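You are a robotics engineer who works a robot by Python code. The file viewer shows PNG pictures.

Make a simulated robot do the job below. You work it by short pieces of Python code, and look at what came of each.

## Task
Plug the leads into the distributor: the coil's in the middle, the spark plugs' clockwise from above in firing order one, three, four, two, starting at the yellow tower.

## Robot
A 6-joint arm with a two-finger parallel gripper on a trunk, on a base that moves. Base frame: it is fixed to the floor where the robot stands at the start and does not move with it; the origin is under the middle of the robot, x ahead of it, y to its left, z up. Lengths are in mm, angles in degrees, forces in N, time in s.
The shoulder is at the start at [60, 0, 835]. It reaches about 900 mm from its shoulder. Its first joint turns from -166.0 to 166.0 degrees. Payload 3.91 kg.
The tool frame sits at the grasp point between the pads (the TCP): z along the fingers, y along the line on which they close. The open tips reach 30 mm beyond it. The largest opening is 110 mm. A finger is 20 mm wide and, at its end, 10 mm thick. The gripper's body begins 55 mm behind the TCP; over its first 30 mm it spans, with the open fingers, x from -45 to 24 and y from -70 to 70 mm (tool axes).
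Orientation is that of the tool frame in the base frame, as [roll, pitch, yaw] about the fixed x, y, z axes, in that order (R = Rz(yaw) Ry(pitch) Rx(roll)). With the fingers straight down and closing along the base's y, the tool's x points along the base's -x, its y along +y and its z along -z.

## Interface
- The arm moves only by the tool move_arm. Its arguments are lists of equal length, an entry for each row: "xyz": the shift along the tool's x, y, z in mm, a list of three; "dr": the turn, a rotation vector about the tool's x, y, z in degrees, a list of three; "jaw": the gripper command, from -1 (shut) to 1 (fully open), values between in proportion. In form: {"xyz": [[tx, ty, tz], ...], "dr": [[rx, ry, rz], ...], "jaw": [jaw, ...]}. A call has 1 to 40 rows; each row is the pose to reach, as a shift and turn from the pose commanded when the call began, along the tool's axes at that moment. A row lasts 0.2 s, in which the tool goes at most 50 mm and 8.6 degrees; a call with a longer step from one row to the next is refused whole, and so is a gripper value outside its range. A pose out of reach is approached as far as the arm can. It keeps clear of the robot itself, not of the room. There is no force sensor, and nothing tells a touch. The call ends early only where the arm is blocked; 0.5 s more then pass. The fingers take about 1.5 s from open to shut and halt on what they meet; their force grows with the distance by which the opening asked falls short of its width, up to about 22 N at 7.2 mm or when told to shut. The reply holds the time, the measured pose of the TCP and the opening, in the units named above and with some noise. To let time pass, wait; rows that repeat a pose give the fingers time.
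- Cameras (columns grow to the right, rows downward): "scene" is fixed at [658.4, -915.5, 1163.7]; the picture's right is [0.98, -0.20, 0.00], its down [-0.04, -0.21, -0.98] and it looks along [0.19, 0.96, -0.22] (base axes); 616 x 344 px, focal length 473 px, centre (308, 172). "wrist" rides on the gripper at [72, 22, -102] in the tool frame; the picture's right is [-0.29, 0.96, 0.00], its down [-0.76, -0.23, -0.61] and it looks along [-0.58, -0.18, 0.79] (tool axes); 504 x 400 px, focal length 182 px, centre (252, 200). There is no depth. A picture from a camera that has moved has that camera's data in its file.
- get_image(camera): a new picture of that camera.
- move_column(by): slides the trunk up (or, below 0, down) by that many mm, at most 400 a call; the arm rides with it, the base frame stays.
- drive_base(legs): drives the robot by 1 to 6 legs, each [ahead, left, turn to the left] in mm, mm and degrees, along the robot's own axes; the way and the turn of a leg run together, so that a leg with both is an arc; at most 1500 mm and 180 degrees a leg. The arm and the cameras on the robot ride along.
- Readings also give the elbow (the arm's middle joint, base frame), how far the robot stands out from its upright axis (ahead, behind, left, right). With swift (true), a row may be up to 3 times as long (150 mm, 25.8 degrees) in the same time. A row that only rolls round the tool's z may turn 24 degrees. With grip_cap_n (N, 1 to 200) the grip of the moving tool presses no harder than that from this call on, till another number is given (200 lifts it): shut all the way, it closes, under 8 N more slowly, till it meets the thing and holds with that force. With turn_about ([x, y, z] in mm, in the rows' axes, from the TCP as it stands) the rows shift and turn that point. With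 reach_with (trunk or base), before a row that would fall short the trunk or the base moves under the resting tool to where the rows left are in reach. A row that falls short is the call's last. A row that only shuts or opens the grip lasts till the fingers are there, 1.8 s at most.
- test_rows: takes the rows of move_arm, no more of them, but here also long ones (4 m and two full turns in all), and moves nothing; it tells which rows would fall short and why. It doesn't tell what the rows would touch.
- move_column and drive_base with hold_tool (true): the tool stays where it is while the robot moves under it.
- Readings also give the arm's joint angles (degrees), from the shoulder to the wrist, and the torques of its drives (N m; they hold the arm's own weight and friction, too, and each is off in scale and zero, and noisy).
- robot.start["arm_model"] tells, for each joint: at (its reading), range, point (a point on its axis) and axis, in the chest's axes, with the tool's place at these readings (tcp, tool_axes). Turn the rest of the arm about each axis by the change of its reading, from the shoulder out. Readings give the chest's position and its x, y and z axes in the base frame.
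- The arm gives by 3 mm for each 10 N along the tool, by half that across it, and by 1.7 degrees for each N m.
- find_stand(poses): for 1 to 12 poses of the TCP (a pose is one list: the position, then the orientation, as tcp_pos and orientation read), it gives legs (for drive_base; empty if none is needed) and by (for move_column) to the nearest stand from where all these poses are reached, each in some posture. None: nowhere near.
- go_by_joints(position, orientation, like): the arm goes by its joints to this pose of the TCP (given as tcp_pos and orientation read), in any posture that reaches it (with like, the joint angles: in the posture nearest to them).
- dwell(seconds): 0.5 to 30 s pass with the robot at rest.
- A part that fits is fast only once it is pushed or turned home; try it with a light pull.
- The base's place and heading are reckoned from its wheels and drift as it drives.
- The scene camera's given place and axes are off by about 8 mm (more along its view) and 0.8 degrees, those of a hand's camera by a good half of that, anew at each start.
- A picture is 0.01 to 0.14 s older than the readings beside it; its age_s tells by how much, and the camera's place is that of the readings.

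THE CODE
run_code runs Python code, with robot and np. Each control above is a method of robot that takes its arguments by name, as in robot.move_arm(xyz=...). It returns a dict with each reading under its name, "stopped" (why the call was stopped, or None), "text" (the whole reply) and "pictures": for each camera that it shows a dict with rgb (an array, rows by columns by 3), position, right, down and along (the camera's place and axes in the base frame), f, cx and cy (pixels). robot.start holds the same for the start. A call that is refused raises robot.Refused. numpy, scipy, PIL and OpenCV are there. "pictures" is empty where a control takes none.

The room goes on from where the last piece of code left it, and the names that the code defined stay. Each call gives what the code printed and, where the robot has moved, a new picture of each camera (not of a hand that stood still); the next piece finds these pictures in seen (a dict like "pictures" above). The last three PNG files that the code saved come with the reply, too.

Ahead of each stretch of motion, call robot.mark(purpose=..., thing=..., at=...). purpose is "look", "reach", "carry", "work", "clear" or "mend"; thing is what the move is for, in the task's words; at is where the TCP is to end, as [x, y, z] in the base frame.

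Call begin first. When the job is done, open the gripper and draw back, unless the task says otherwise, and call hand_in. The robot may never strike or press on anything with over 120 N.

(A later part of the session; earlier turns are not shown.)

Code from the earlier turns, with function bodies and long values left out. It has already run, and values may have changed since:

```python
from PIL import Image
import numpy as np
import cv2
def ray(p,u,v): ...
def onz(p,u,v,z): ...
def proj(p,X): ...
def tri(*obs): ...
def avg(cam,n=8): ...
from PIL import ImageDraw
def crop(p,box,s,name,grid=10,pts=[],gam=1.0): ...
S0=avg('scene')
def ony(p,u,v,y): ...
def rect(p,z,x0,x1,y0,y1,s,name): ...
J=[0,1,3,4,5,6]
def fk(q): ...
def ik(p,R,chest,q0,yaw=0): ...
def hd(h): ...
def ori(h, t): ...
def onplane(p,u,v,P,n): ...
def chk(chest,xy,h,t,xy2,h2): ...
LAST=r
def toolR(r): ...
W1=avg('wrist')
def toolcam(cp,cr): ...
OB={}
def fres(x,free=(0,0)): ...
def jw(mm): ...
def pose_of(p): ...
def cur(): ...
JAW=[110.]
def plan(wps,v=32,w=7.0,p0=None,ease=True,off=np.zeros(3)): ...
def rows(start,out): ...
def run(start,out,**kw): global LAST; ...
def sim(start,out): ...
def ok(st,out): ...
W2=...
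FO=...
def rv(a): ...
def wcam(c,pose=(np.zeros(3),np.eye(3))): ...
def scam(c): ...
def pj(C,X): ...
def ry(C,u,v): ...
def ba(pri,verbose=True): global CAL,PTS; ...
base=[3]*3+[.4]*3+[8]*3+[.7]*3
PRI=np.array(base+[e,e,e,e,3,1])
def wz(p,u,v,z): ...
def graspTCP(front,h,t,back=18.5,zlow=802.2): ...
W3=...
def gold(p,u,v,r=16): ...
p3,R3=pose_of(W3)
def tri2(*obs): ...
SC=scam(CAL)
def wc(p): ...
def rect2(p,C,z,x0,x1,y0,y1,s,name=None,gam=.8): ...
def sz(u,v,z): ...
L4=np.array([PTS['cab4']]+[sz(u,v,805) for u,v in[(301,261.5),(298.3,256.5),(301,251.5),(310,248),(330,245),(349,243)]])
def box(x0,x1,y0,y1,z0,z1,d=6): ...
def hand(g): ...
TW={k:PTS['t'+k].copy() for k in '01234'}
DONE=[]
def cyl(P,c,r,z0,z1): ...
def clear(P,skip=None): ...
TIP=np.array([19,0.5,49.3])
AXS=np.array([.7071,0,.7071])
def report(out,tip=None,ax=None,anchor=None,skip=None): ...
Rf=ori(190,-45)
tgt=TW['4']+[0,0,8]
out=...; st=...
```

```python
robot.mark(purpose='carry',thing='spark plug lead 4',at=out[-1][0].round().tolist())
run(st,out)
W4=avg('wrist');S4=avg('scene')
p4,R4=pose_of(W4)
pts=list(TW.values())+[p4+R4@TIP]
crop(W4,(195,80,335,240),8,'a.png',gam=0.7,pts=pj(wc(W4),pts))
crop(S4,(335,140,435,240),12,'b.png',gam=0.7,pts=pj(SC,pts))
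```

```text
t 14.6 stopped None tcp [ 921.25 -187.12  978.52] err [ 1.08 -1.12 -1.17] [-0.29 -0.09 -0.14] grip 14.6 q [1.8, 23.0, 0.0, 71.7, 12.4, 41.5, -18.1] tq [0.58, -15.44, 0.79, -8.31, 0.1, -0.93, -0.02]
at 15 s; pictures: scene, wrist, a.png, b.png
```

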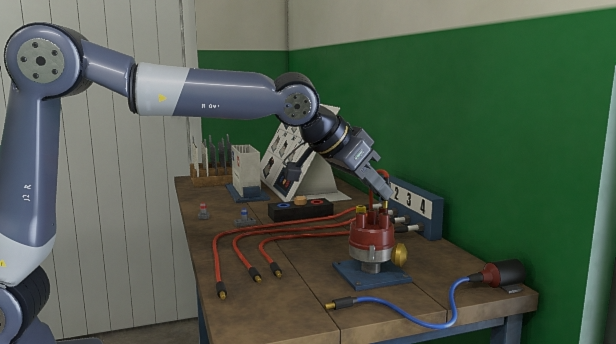

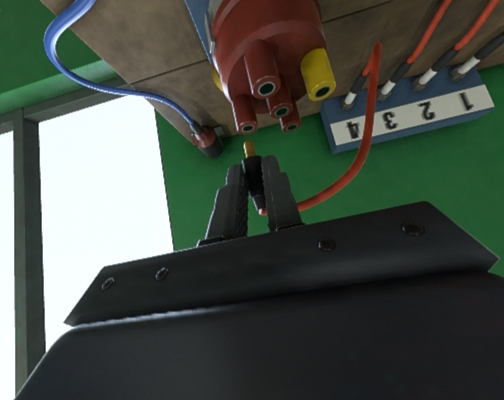

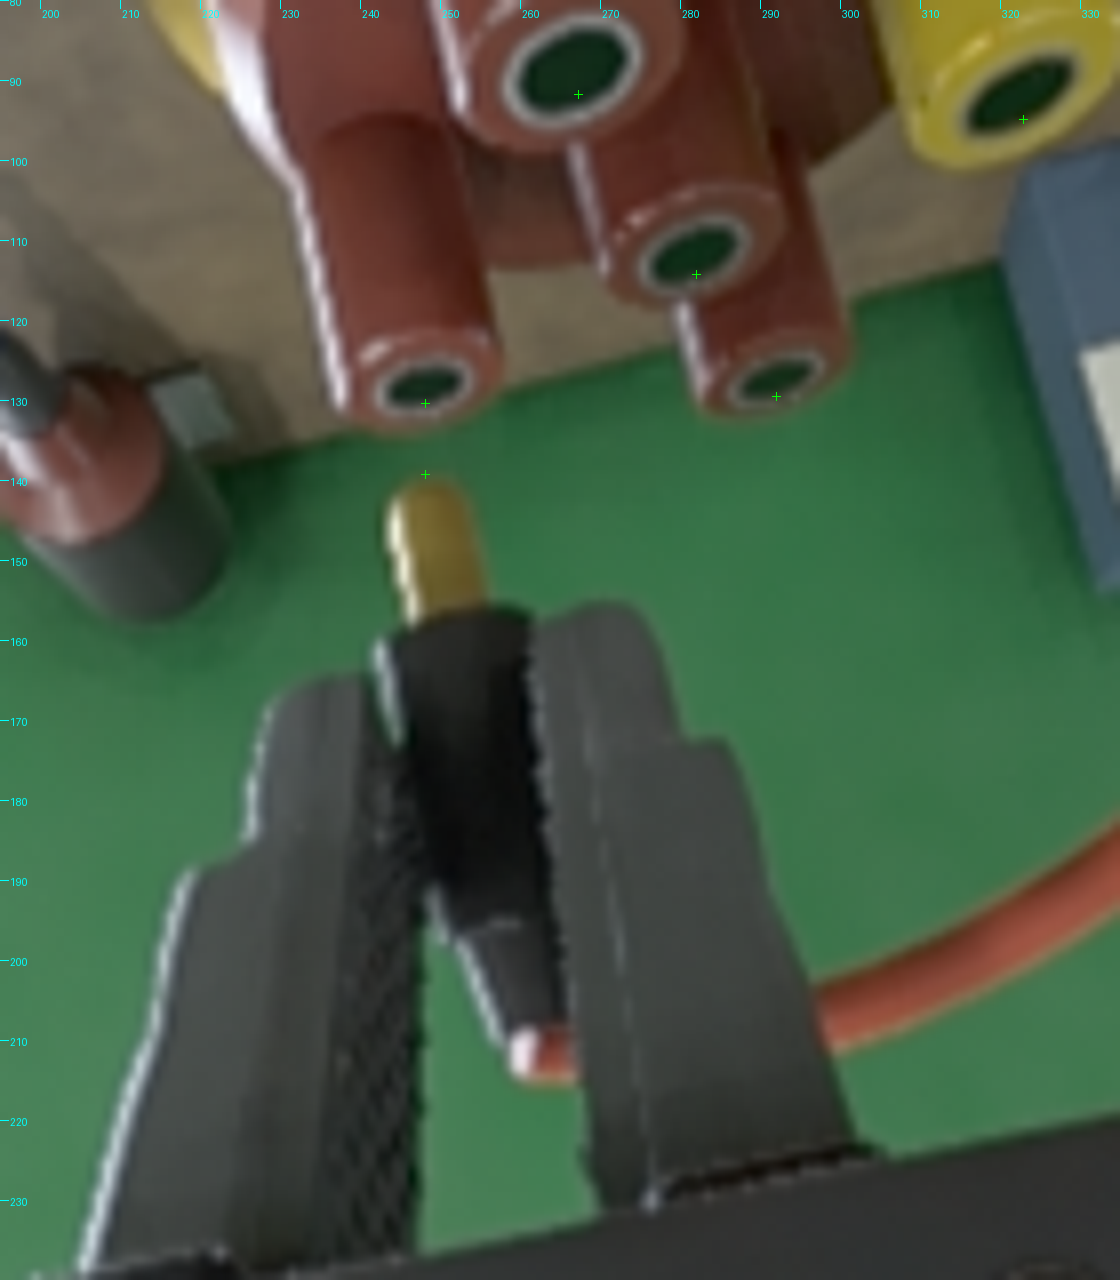

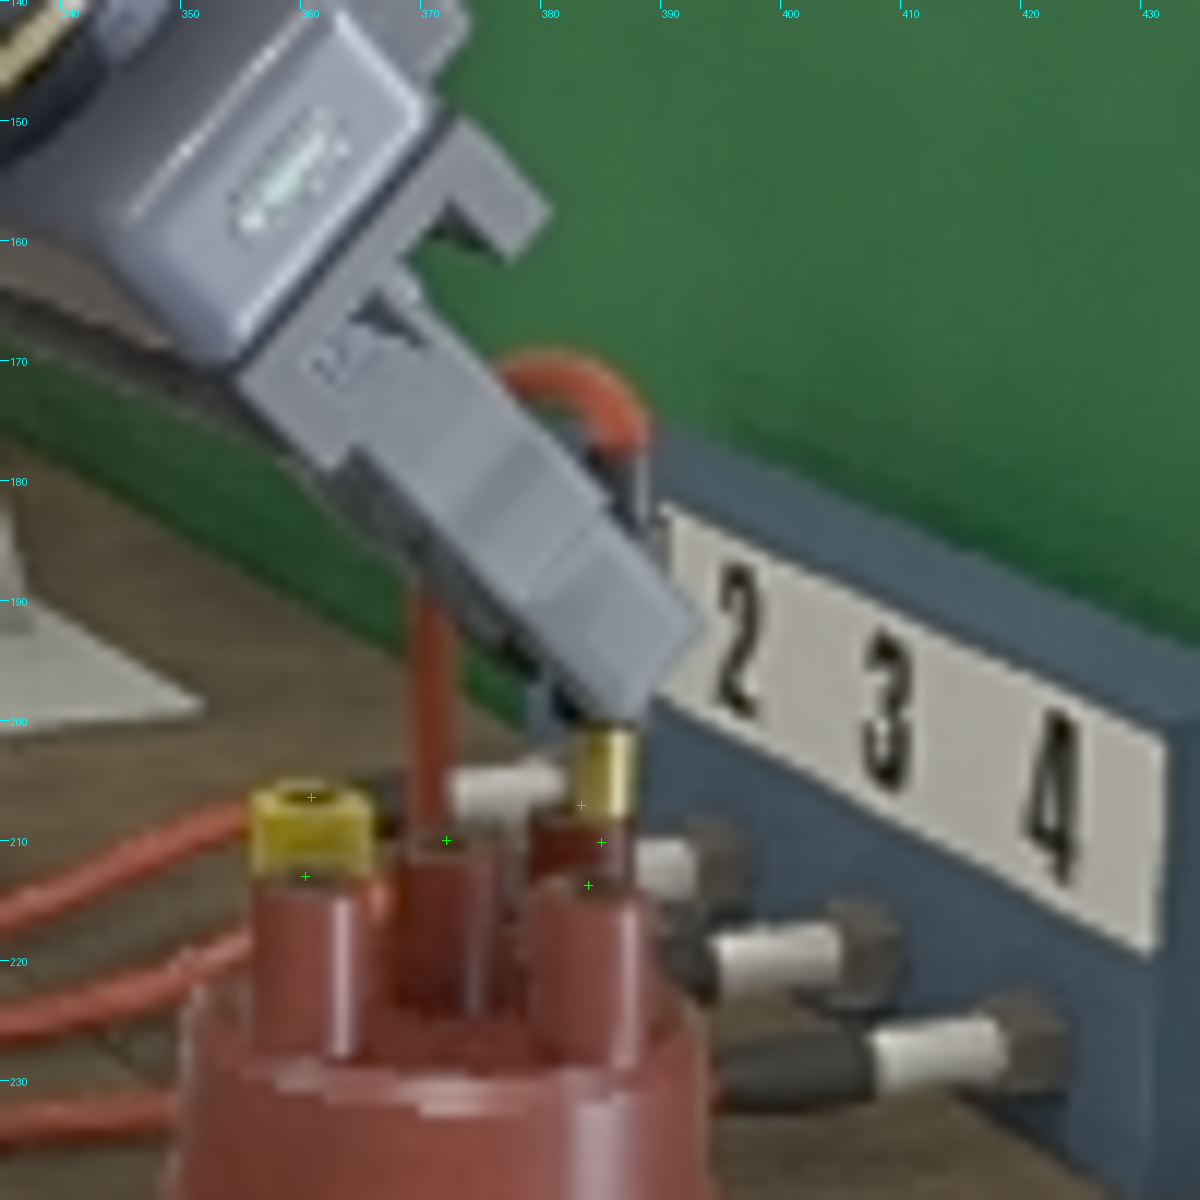

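```python
OB['W3']=(W3,{'scFL':(180.3,114.5),'scBL':(190.8,220.1),'scBR':(97.0,235.0)})
OB['W2'][1]['scBR']=(130.3,229.6)
OB['W4']=(W4,{'t4':(248.2,128.1),'t2':(266.6,89.0),'t0':(281.7,111.9),'t1':(322.5,91.6),'t3':(292.0,127.1)})
FO.append(('wrist',None,15.5,[((10,1,30),(261.0,157.4)),((10,-1,30),(240.3,163.2))]))
OB['S'][1]['t0']=(371.9,210.2)
ba(np.array(base+[.02,.03,.02,.03,3,1]),False)
ba(PRI,True)
SC=scam(CAL);TW={k:PTS['t'+k].copy() for k in '01234'}
def toolpt(u,v,y=0.):
    o,d=ry(wcam(CAL),u,v);return o+d*(y-o[1])/d[1]
for n,w,s in [('tip',(248.2,139.6),(385.6,208.9)),('front',(251.5,156.5),(385.8,200.3)),('cab',(262.5,208.5),(386.5,177))]:
    X,er=tri2((wc(W4),*w),(SC,*s));print(n,X,er,R4.T@(X-p4))
crop(S4,(372,190,398,235),26,'b.png',gam=0.7,grid=2)
```

```text
cost 25.36859977324915 cal [-4.98 -4.2   6.69 -0.14 -0.18 -0.22 -6.53 -3.32  1.36  0.44  0.27 -0.56] [ 0.23  0.64 -0.8   0.03] [ 0.74 -0.25]
cost 27.51294549868806 cal [-5.37 -4.24  7.54 -0.11 -0.23 -0.2  -6.59 -9.86  4.23  0.35  0.3  -0.46] [ 0.  0. -0. -0.] [ 0.62 -0.29]
S {'t1': (0.1, 0.7), 't2': (-0.2, -0.3), 't4': (0.0, -0.1), 't3': (-0.2, 0.1), 't0': (0.3, -0.0), 'scFL': (0.2, 0.0), 'scBL': (-0.1, 0.1), 'pin1': (0.2, 0.1), 'pin2': (0.1, 0.0), 'pin3': (-0.0, -0.1), 'pin4': (0.1, -0.2), 'pinc': (0.2, 0.0), 'seam': (-0.3, -0.0), 'seam2': (-0.1, 0.1), 'cabc': (-0.0, 0.0), 'blue': (-0.0, 0.0), 'red': (-0.0, 0.0), 'post': (0.1, -0.0)}
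W1 {'t1': (-0.1, 0.0), 't2': (0.3, 0.1), 't4': (0.2, -0.3), 't3': (-0.2, -0.1), 't0': (0.0, -0.0), 'scFL': (0.1, -0.3), 'scBL': (0.5, -0.2), 'pin1': (-0.3, 0.3), 'pin2': (-0.5, 0.3), 'pin3': (-0.3, 0.0), 'pin4': (-0.5, -0.1), 'pinc': (0.2, -0.3), 'seam': (-0.3, 0.3), 'cab4': (0.2, -0.2), 'cab1': (-0.0, 0.0), 'blue': (0.0, 0.0), 'red': (0.0, 0.0), 'post': (-0.0, -0.1)}
W2 {'t1': (-0.0, -0.1), 't2': (-0.3, -0.3), 't0': (0.6, 0.5), 'scFL': (0.3, 0.3), 'pin1': (0.2, 0.2), 'pin2': (0.1, 0.2), 'pin3': (-0.0, 0.1), 'pin4': (0.0, 0.2), 'pinc': (0.0, -0.1), 'seam': (-0.1, 0.1), 'seam2': (-0.1, 0.0), 'cab4': (-0.1, -0.1), 'cab1': (0.0, 0.0), 'cabc': (-0.0, -0.0), 'scBR': (0.1, 0.6)}
W3 {'scFL': (-0.3, -0.3), 'scBL': (-0.1, -0.2), 'scBR': (-0.1, -0.5)}
W4 {'t4': (-0.2, 0.2), 't2': (-0.1, -0.2), 't0': (0.1, 0.0), 't1': (0.2, 0.4), 't3': (0.1, 0.4)}
wrist 110 [ 0.02 -0.39  0.27  0.57 -0.42 -1.09  0.2   0.43]
wrist 36.5 [-0.79 -0.06  0.18 -0.11]
scene 36.5 [ 0.4   0.61 -0.23  0.04 -0.5  -0.12  0.35 -0.22]
scene 110 [-0.33 -0.76]
wrist 15.5 [ 0.62 -0.35 -0.37 -0.15]
blue [824.67 211.69 833.54] [1.86 3.72 3.37]
cab1 [ 655.15 -152.19  807.8 ] [0.75 0.79 1.04]
cab4 [ 820.56 -122.62  809.03] [0.74 0.63 3.93]
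cabc [ 868.86 -261.28  808.3 ] [0.63 0.76 0.8 ]
pin1 [ 659.13 -199.8   808.41] [0.54 0.82 0.78]
pin2 [ 722.28 -151.75  808.58] [0.46 0.69 0.91]
pin3 [ 760.23 -137.41  808.48] [0.41 0.62 1.  ]
pin4 [ 828.66 -169.56  808.48] [0.47 0.61 0.97]
pinc [ 821.26 -270.35  807.89] [0.56 0.77 0.8 ]
post [723.58 181.68 838.76] [1.12 3.33 3.16]
red [913.3  223.3  833.53] [2.43 3.74 3.33]
scBL [ 878.18 -114.58  808.74] [0.7  0.49 1.15]
scBR [ 967.88 -104.8   811.23] [3.45 0.54 3.  ]
scFL [ 888.17 -206.64  809.29] [0.57 0.56 0.79]
seam [ 821.86 -327.01  799.76] [0.67 0.91 0.8 ]
seam2 [1000.31 -308.01  799.58] [0.96 0.81 0.78]
t0 [ 928.34 -155.86  922.06] [0.5  0.24 0.35]
t1 [ 915.76 -130.09  921.99] [0.48 0.32 0.37]
t2 [ 902.57 -168.33  921.91] [0.47 0.25 0.36]
t3 [ 954.11 -143.37  922.07] [0.65 0.38 0.39]
t4 [ 940.9  -181.55  922.06] [0.65 0.32 0.38]
tip [ 942.72 -183.11  931.  ] [0.5, 0.5] [18.19  0.52 49.03]
front [ 942.45 -183.27  945.98] [1.0, 1.0] [ 7.8   0.33 38.23]
cab [ 942.78 -183.25  987.37] [0.7, 0.7] [-21.71   0.08   9.22]
at 15 s; pictures: b.png
```

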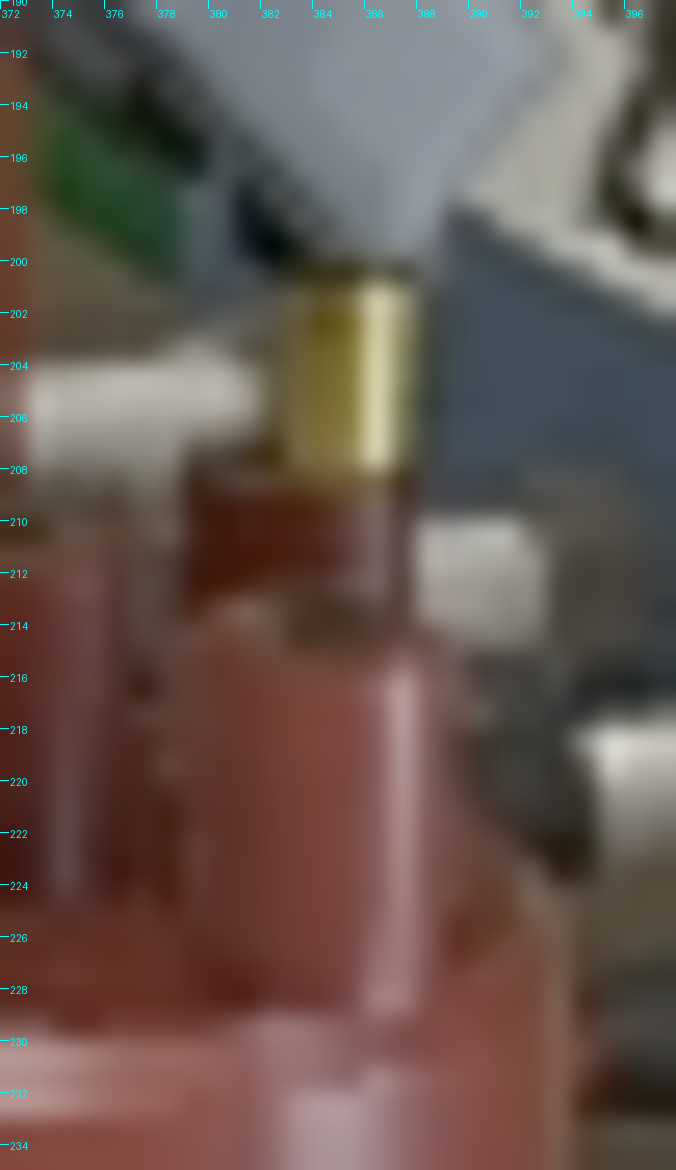

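```python
TIP=np.array([18.3,0.45,49.0])
robot.mark(purpose='work',thing='spark plug lead 4',at=(TW['4']+[0,0,-16]-Rf@TIP).round().tolist())
st,out=plan([(TW['4']+[0,0,4],Rf,0),(TW['4']+[0,0,0.5],Rf,0)],v=4,off=TIP,ease=False)
def look(k,tip):
    global Wn,Sn
    Wn=avg('wrist',6);Sn=avg('scene',10);p,R=pose_of(Wn)
    print('tip-tower',p+R@tip-TW[k],'axis',R@AXS)
    pts=[TW[k],p+R@tip]
    crop(Wn,(215,105,295,215),10,'a.png',gam=0.65,pts=pj(wc(Wn),pts))
    u,v=pj(SC,TW[k]).astype(int);crop(Sn,(u-22,v-42,u+22,v+20),18,'b.png',gam=0.7,grid=2,pts=pj(SC,pts))
run(st,out);look('4',TIP)
```

```text
t 15.5 stopped None tcp [ 918.17 -184.35  971.91] err [-1.44  1.42  1.76] [ 0.05 -0.13 -0.16] grip 14.6 q [1.8, 22.9, 0.0, 73.2, 13.2, 40.1, -18.7] tq [0.3, -14.66, 0.68, -8.22, 0.17, -0.98, 0.11]
tip-tower [-1.31  1.4   2.31] axis [ 0.  0. -1.]
at 15 s; pictures: scene, wrist, a.png, b.png
```

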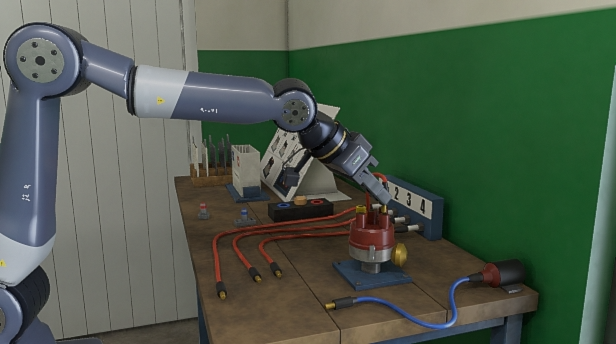

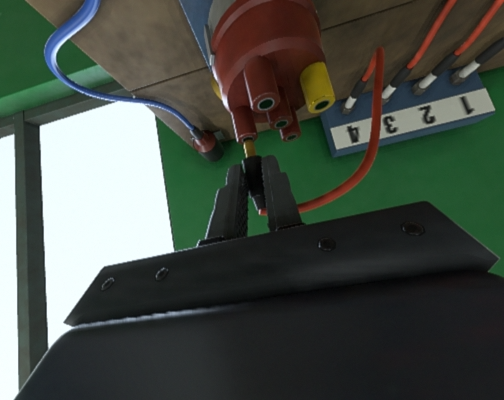

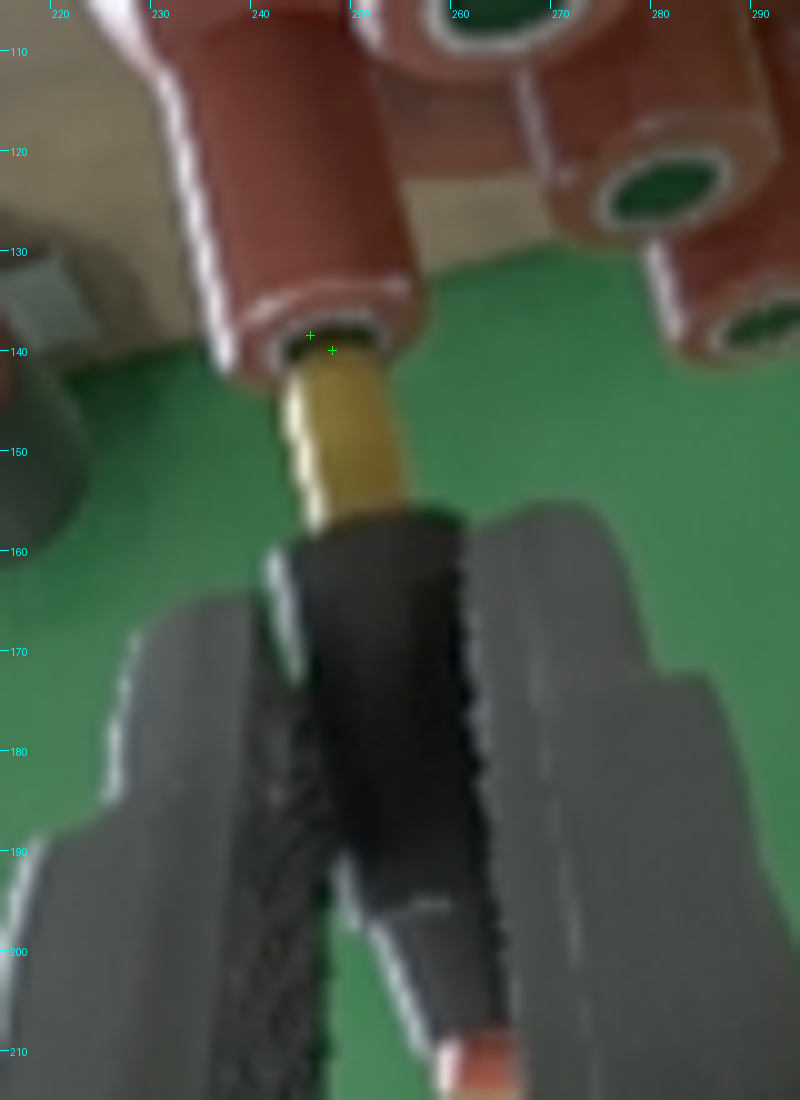

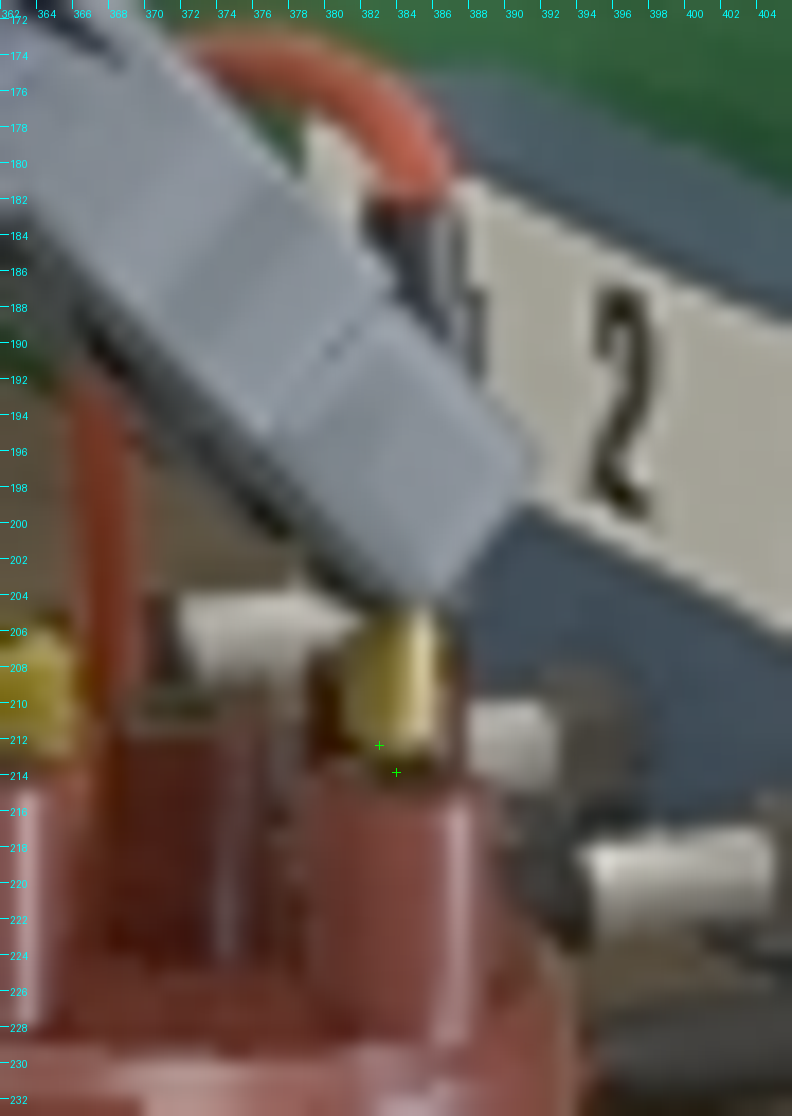

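```python
CMD=[TW['4']+[-0.4,0.3,1.0]-Rf@TIP,Rf]
_run=run
def run(start,out,**kw):
    r=_run(start,out,**kw)
    CMD[0],CMD[1]=out[-1][0].copy(),out[-1][1].copy()
    return r
def cplan(wps,**k): return plan(wps,p0=tuple(CMD),**k)
st,out=cplan([(TW['4']+[0,0,-3],Rf,0),(TW['4']+[0,0,-19],Rf,0)],v=3.5,off=TIP,ease=False)
run(st,out);look('4',TIP)
```

```text
t 16.9 stopped None tcp [ 920.15 -185.19  955.93] err [0.55 0.57 5.28] [ 0.31 -0.92 -0.09] grip 14.6 q [1.9, 23.4, 0.0, 75.4, 14.7, 36.8, -20.3] tq [1.52, -8.55, 0.87, -2.22, -0.34, 1.09, -0.07]
tip-tower [  1.32   0.8  -13.34] axis [ 0.02  0.01 -1.  ]
at 17 s; pictures: scene, wrist, a.png, b.png
```

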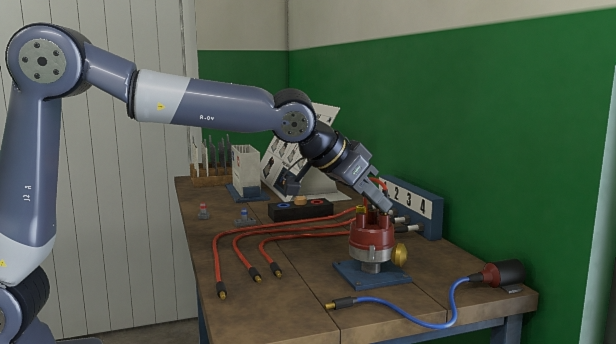

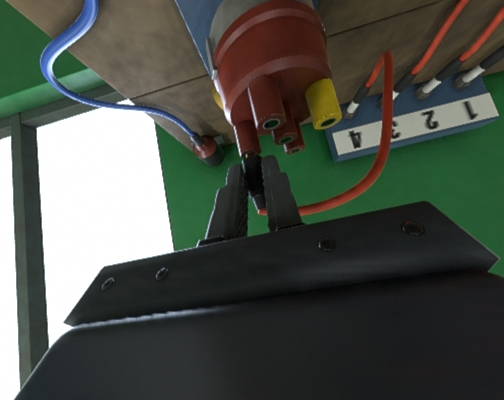

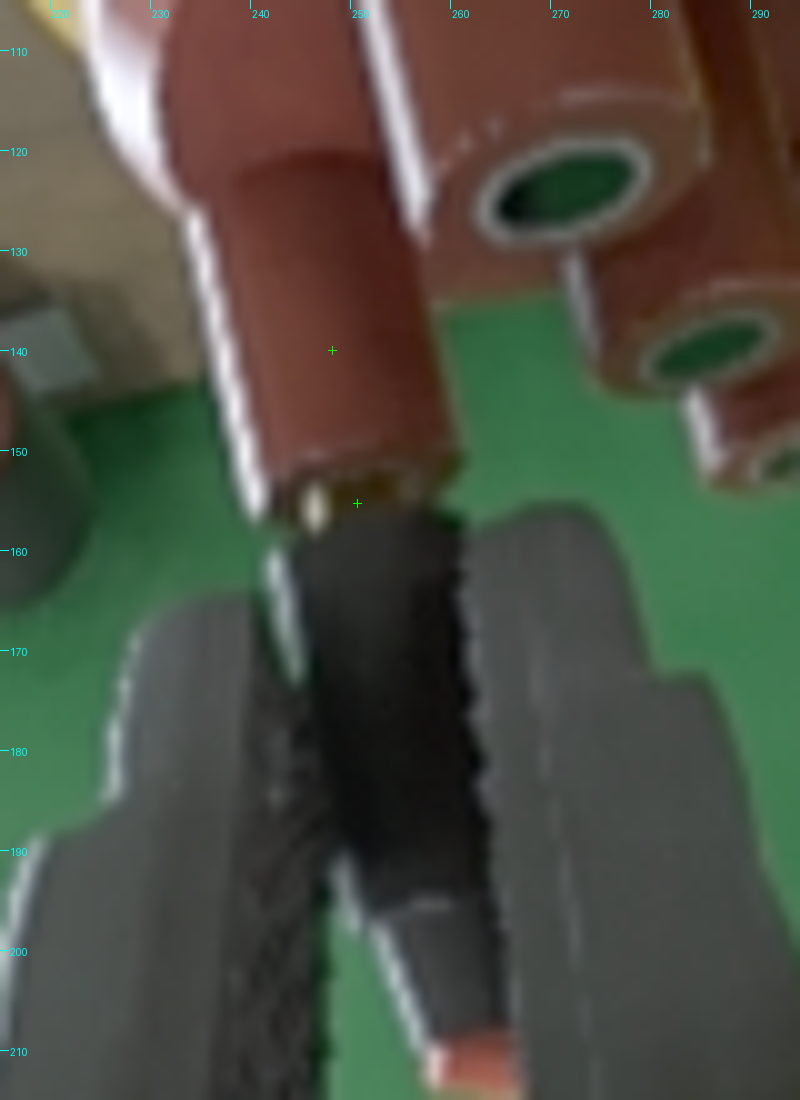

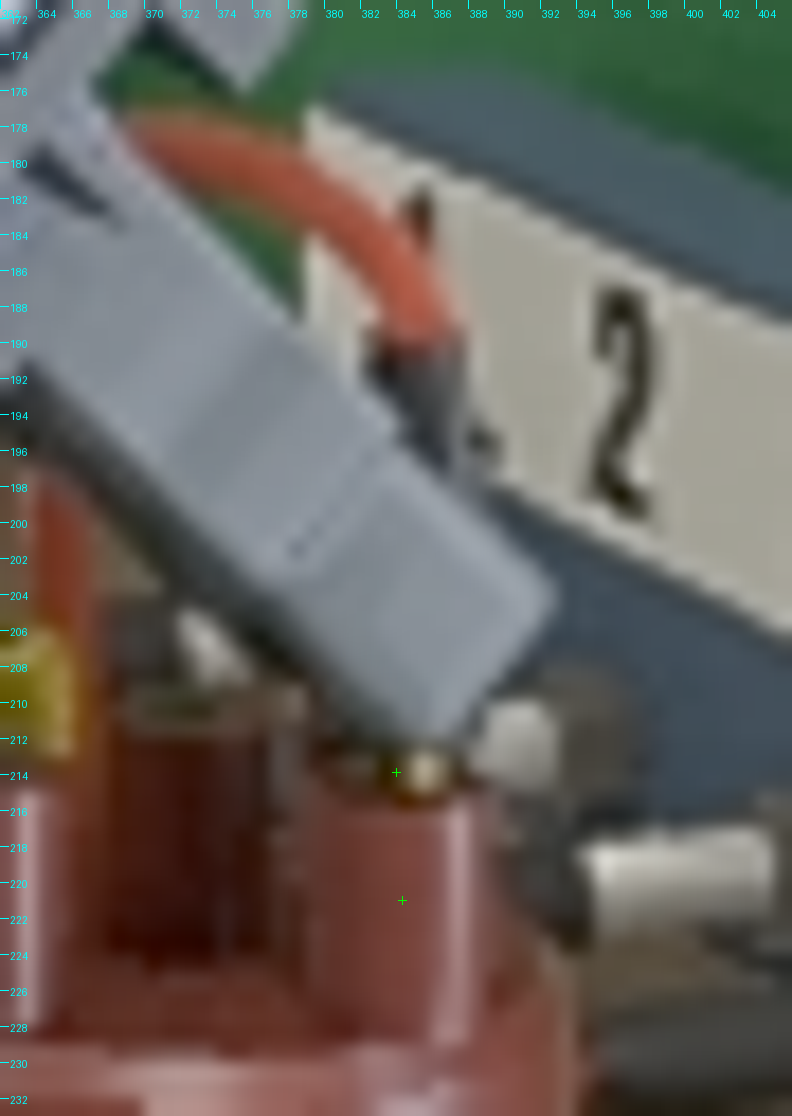

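```python
st,out=cplan([(TW['4']+[-0.3,0,-23],Rf,0)],v=2,off=TIP,ease=False)
run(st,out);look('4',TIP)
```

```text
t 17.8 stopped None tcp [ 920.2  -184.94  952.64] err [0.9  0.82 6.  ] [ 0.43 -1.06 -0.13] grip 14.6 q [1.9, 23.5, 0.0, 76.1, 14.9, 35.9, -20.6] tq [1.12, -8.86, 0.72, -1.7, -0.39, 1.29, 0.0]
tip-tower [  1.49   1.13 -16.57] axis [ 0.02  0.01 -1.  ]
at 18 s; pictures: scene, wrist, a.png, b.png
```

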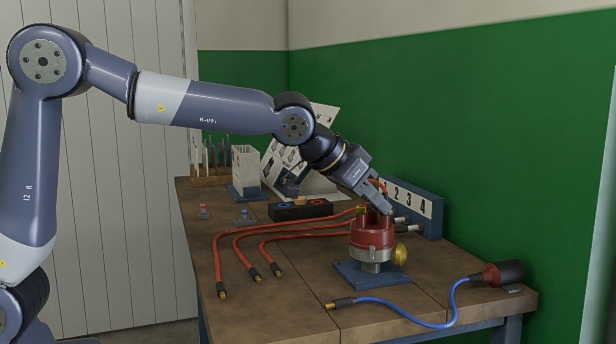

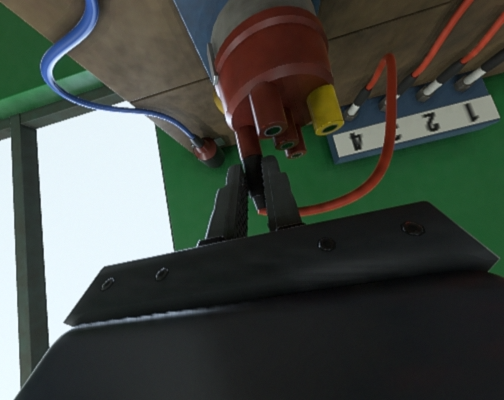

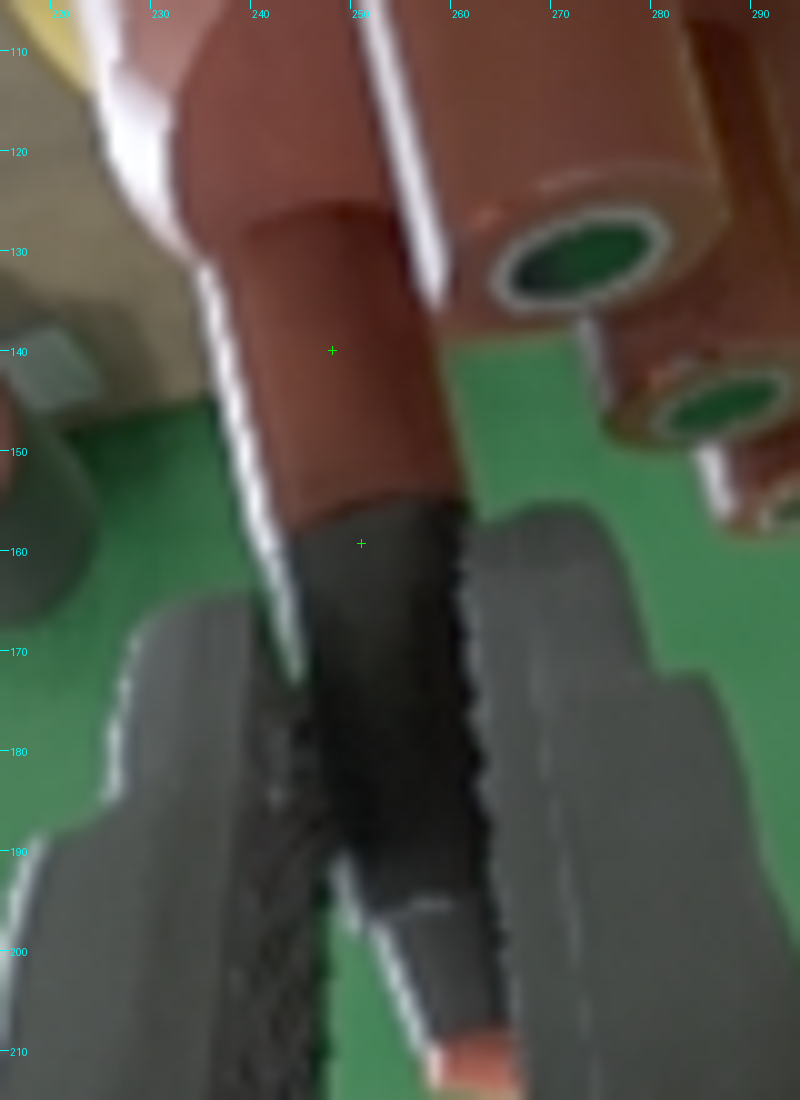

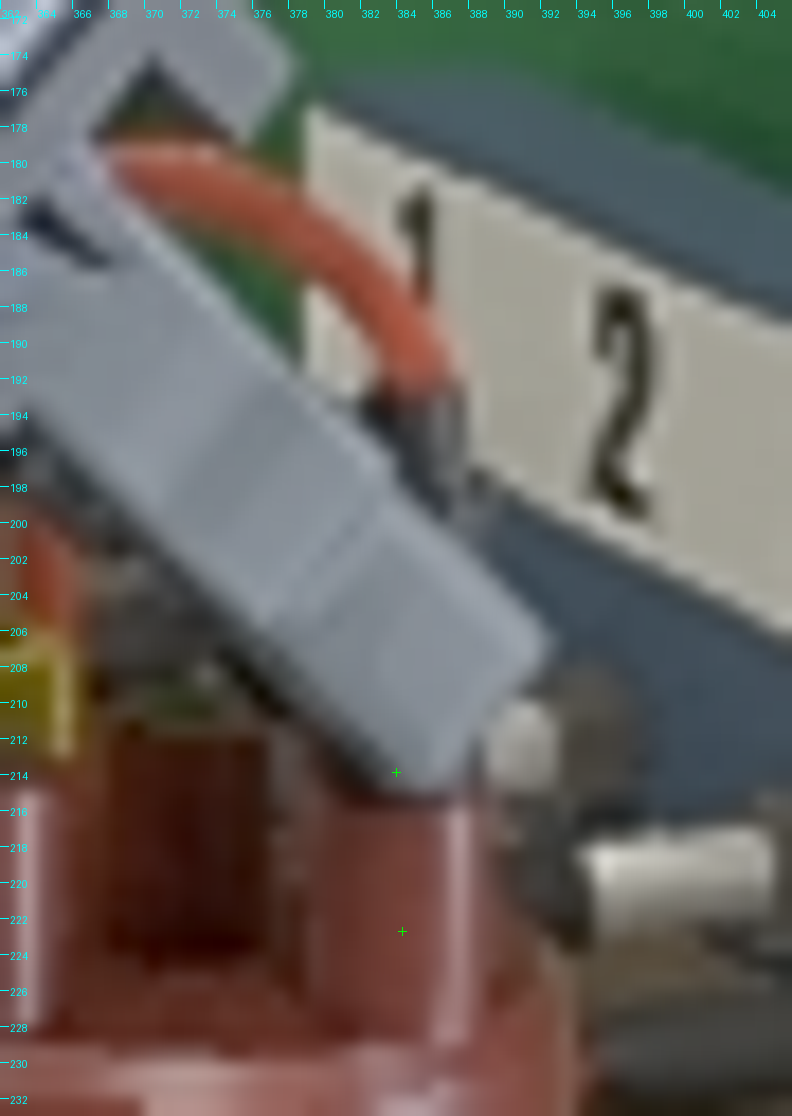

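```python
T=TW['4']
st=tuple(CMD);out=[(T+d-Rf@TIP,Rf,0) for d in([-.3,0,-24.5],[-.3,0,-24.5],[0,0,-19.5],[0,0,-16],[0,0,-14.3])]
run(st,out);look('4',TIP)
```

```text
t 19.0 stopped None tcp [ 919.39 -185.93  953.77] err [-0.21 -0.16 -1.58] [ 0.18  0.07 -0.13] grip 14.6 q [1.8, 23.8, 0.0, 75.0, 14.2, 37.7, -19.8] tq [0.94, -16.9, 0.42, -9.55, 0.07, -1.06, 0.03]
tip-tower [ -0.26  -0.06 -15.89] axis [-0.  0. -1.]
at 19 s; pictures: scene, wrist, a.png, b.png
```

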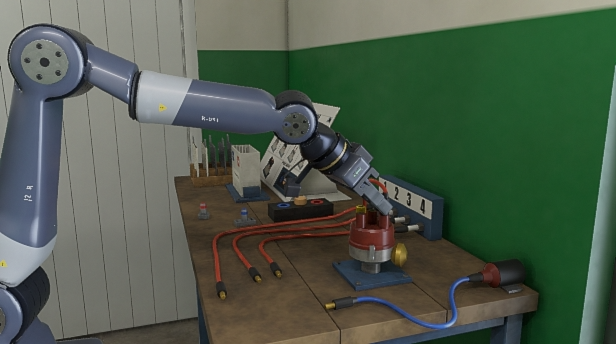

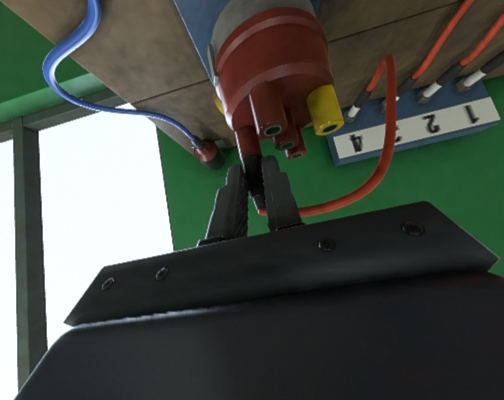

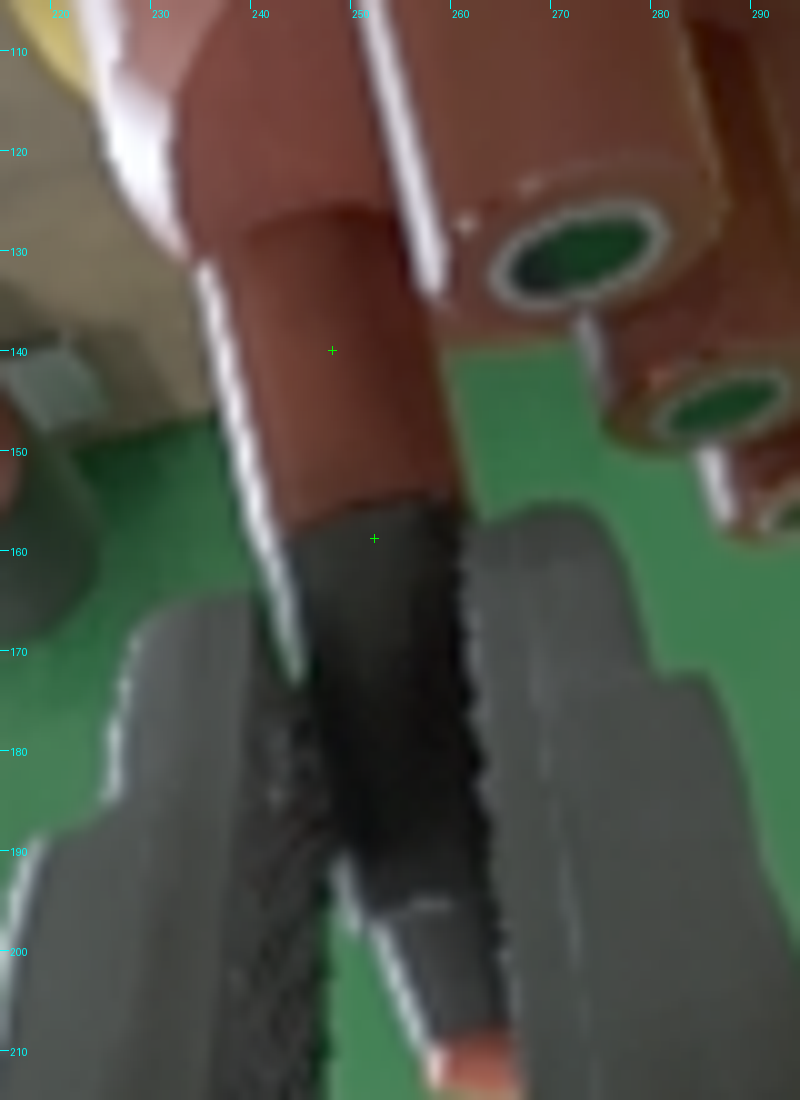

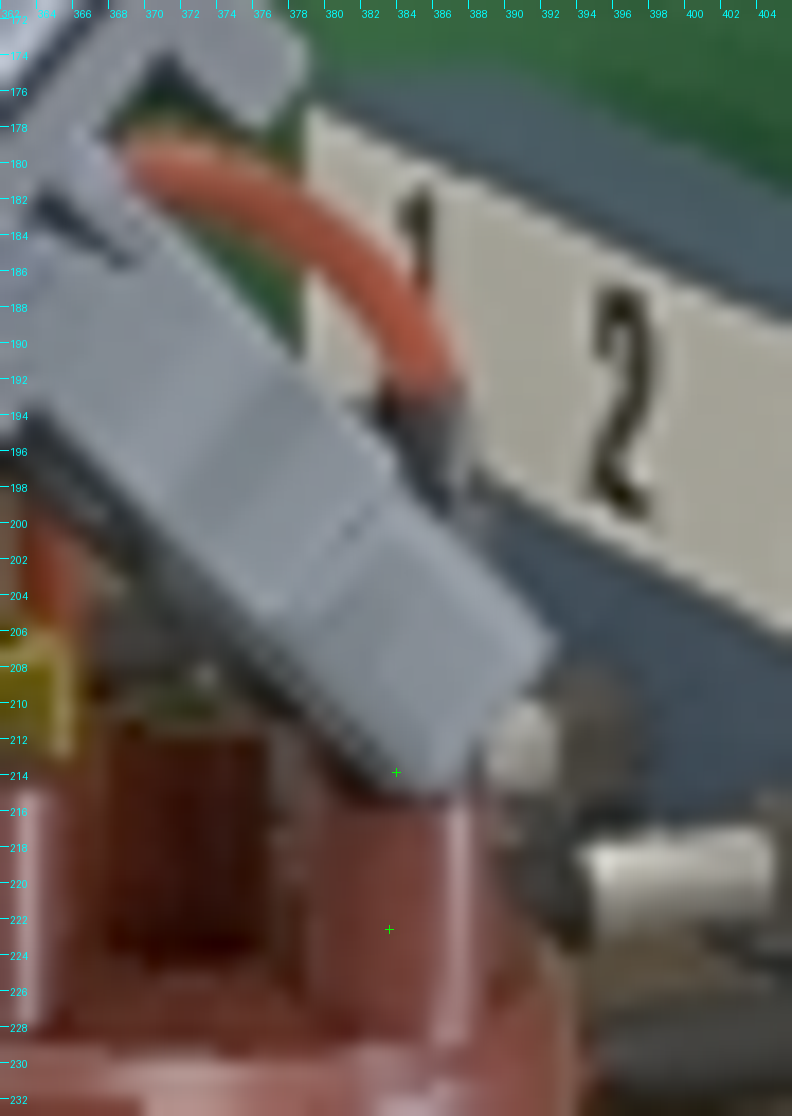

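```python
DONE.append('4')
def redmask(p):
    a=p['rgb'];return ((a[...,0]>1.55*a[...,1])&(a[...,0]>70)).astype(np.uint8)
crop(Sn,(340,160,430,245),12,'a.png',gam=0.7)
crop(Wn,(250,30,470,230),5,'b.png',gam=0.7)
for k,u,v in[('3',293.5,105.0),('2',282.5,82.7),('1',246.9,52.8)]:
    PTS.setdefault('cab'+k,wz(W1,u,v,808.4));d=PTS['pin'+k]-PTS['cab'+k];print(k,PTS['cab'+k],np.degrees(np.arctan2(d[1],d[0]))%360,np.linalg.norm(d))
d=PTS['pinc']-PTS['cabc'];print(np.degrees(np.arctan2(d[1],d[0]))%360,np.linalg.norm(d))
print(wz(W2,335.6,191.2,808.4),wz(W2,333.3,174.2,808.4),wz(W2,382.5,171,808.4))
print(np.abs(Sn['rgb'][255:312,210:290]-S0['rgb'][255:312,210:290]*Sn['rgb'][255:312,210:290].mean()/S0['rgb'][255:312,210:290].mean()).max())
```

```text
3 [755.24 -90.53 808.4 ] 276.07422567213655 47.14802374997898
2 [ 713.51 -103.78  808.4 ] 280.3579537392656 48.76862140712497
1 [ 655.15 -152.19  807.8 ] 274.7878175904941 47.787291498143
190.78744597622693 48.46104944360603
[ 759.97 -130.42  808.4 ] [ 760.38 -145.83  808.4 ] [ 721.17 -144.68  808.4 ]
17.416074041332976
at 19 s; pictures: a.png, b.png
```

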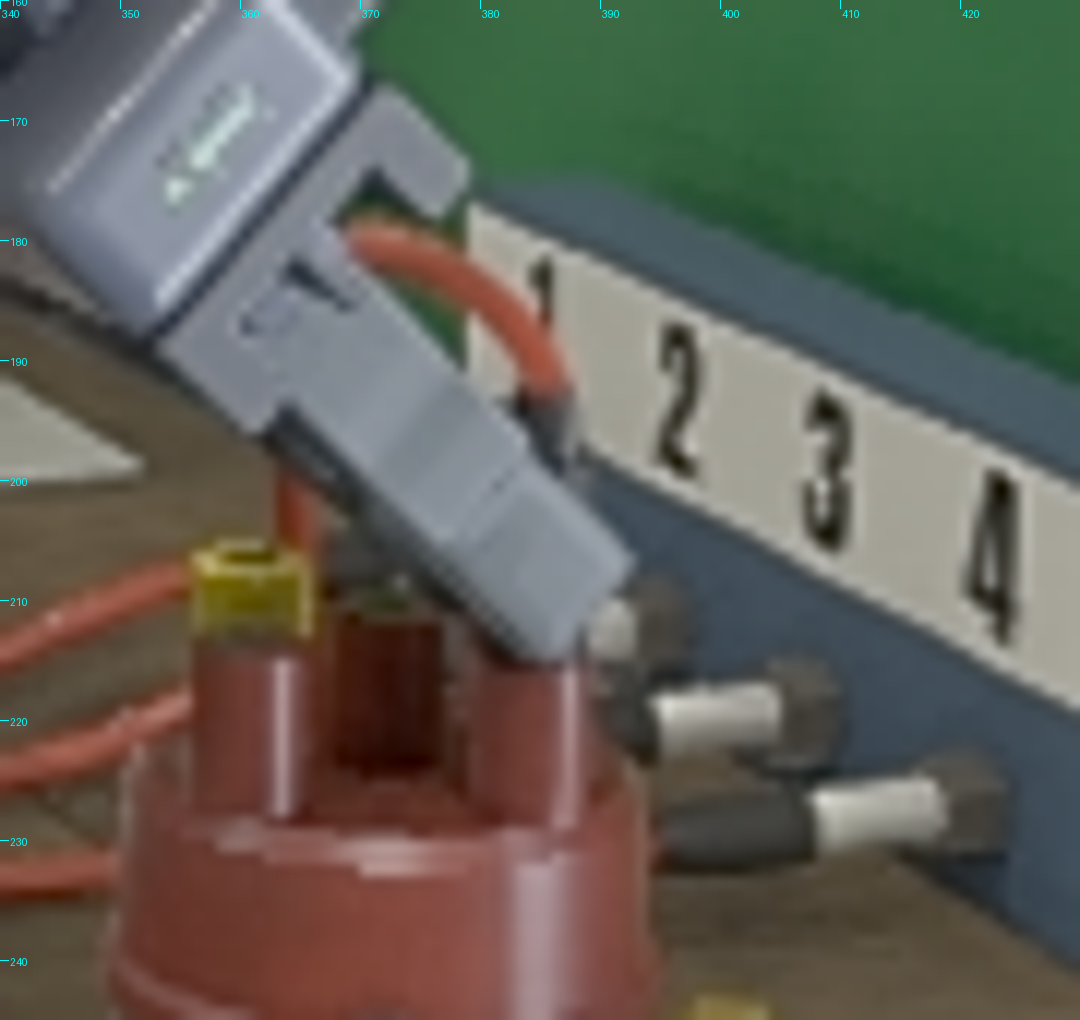

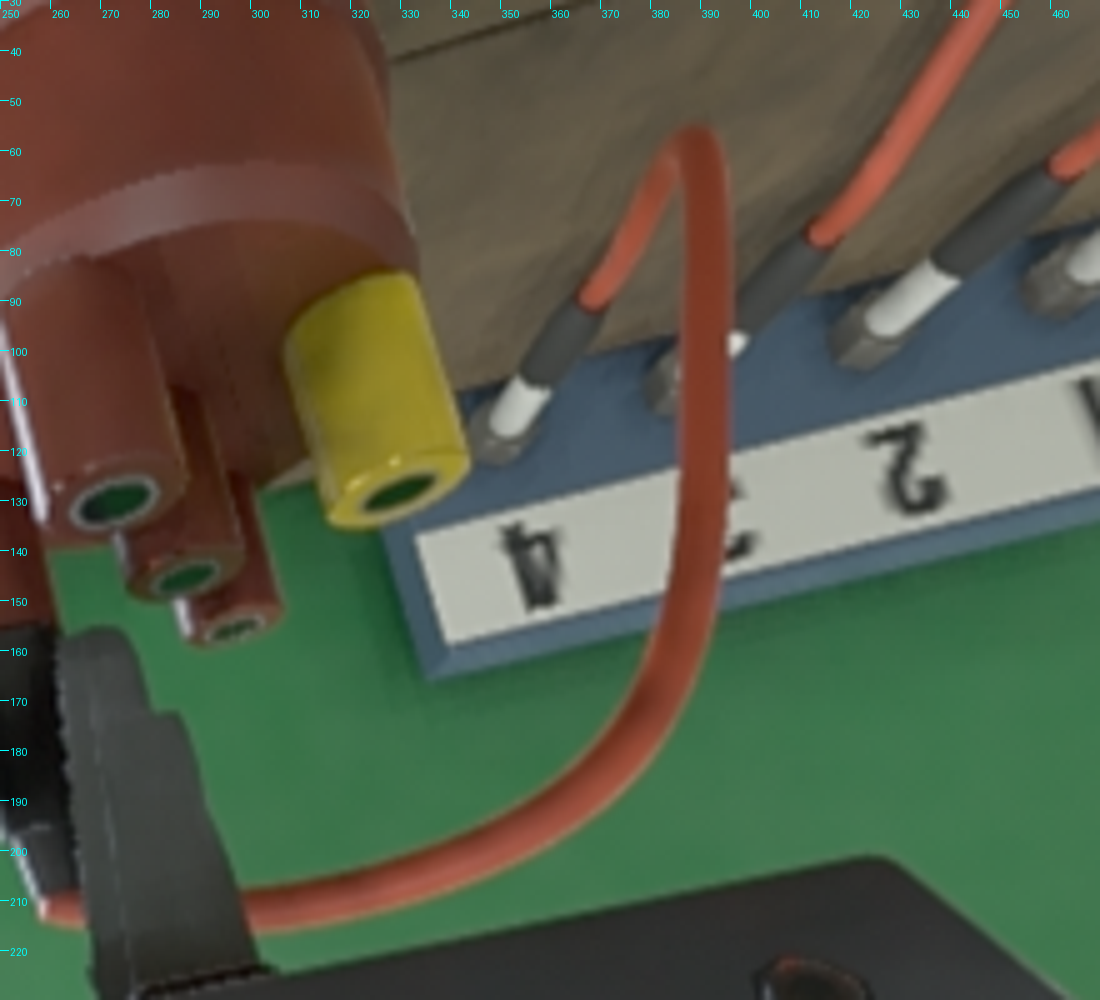

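```python
Pg,Rg=graspTCP((759.7,-130.2),275.5,45,zlow=802.0)
p0=TW['4']+[0,0,-16]-Rf@TIP
st=tuple(CMD);out1=[(p0,Rf,0),(p0,Rf,26)]
JAW[0]=26
_,out2=plan([(p0-35*Rf[:,2],Rf,28),((835,-180,985),ori(205,-28),32),((780,-135,925),ori(250,14),33),(Pg+[0,0,35],ori(274,42),33),(Pg,Rg,33)],p0=(p0,Rf),v=28,w=7)
report(out2,skip='4');print(ok(st,out1+out2))
```

```text
[  2  22  75  14  39 -20] fing 11 body 56 
[  3  20  76  14  41 -20] fing 26 body 77 
[  3  18  76  15  48 -24] fing 30 body 93 
[  4  17  74  15  56 -27] fing 44 body 107 
[  4  17  72  14  63 -30] fing 51 body 115 
[  3  18  70  13  69 -33] fing 55 body 116 
[  1  19  69  10  74 -36] fing 57 body 114 
[  0  20  67   7  78 -39] fing 59 body 106 
[ -2  21  66   4  82 -42] fing 61 body 98 
[ -4  22  66   1  85 -45] fing 65 body 90 
[ -6  24  65  -2  88 -48] fing 67 body 83 
[ -8  25  65  -5  90 -51] fing 68 body 80 
[-10  26  65  -8  92 -54] fing 72 body 76 
[-12  28  65 -11  94 -56] fing 76 body 69 
[-15  28  66 -15  95 -58] fing 81 body 67 
[-19  29  68 -20  94 -58] fing 78 body 73 
[-22  29  70 -25  94 -58] fing 68 body 80 
[-25  30  73 -30  93 -58] fing 58 body 85 
[-28  32  75 -34  92 -59] fing 45 body 89 
[-30  33  77 -38  91 -58] fing 28 body 69 
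[-30  35  79 -39  89 -56] fing 10 body 48 
[-30  36  80 -40  88 -55] fing 2 body 39 
test: every row is in reach
True
at 19 s; pictures: scene, wrist
```

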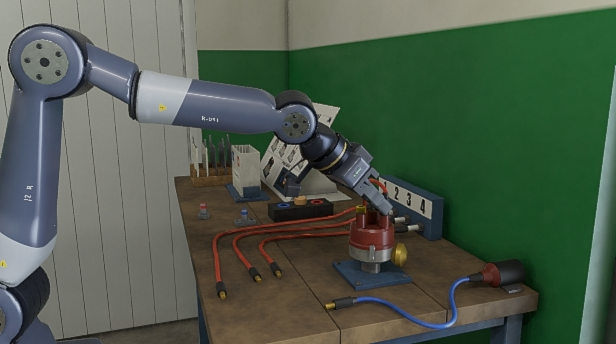

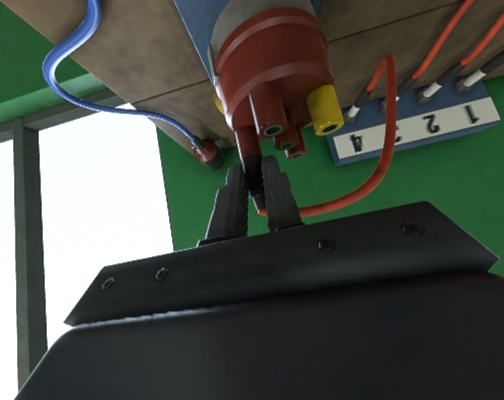

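```python
def release(k,R,tip,op=26,back=50,thing=''):
    p0=TW[k]+[0,0,-16]-R@tip;pe=p0-back*R[:,2]
    robot.mark(purpose='clear',thing=thing,at=pe.round().tolist())
    out=[(p0,R,0),(p0,R,op)]+[(p0-back*s*R[:,2],R,op) for s in(.14,.45,.8,1)]
    return run(tuple(CMD),out)
release('4',Rf,TIP,thing='spark plug lead 4')
W5=avg('wrist',5);S5=avg('scene',6)
robot.mark(purpose='reach',thing='spark plug lead 3',at=Pg.round().tolist())
st,out=cplan([((835,-180,985),ori(208,-26),32),((780,-135,925),ori(250,14),33),(Pg+[0,0,35],ori(274,42),33),(Pg+[0,0,9],Rg,33)],v=28,w=7)
out+=[(Pg+[0,0,2],Rg,33),(Pg,Rg,33)]
if ok(st,out):
    run(st,out)
    W6=avg('wrist',5);S6=avg('scene',8)
    crop(W6,(200,120,310,240),9,'a.png',gam=0.8)
    crop(S6,(230,160,430,300),7,'b.png',gam=0.7)
    crop(W5,(180,20,440,230),5,'c.png',gam=0.7)
```

```text
t 20.8 stopped None tcp [ 884.82 -191.45  990.65] err [0.03 0.46 1.64] [ 0.12  0.26 -0.09] grip 26.6 q [2.9, 17.4, 0.0, 76.9, 13.9, 42.5, -19.6] tq [0.71, -12.34, 0.47, -7.86, 0.16, -0.64, -0.04]
test: every row is in reach
t 25.6 stopped None tcp [755.55 -97.92 832.95] err [-1.02 -0.21  2.67] [-0.08 -0.15  0.14] grip 32.4 q [-30.6, 35.4, 0.0, 80.2, -40.0, 87.8, -55.0] tq [0.87, -15.99, 0.62, -5.64, -0.73, 0.53, -0.13]
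at 26 s; pictures: scene, wrist, a.png, b.png, c.png
```

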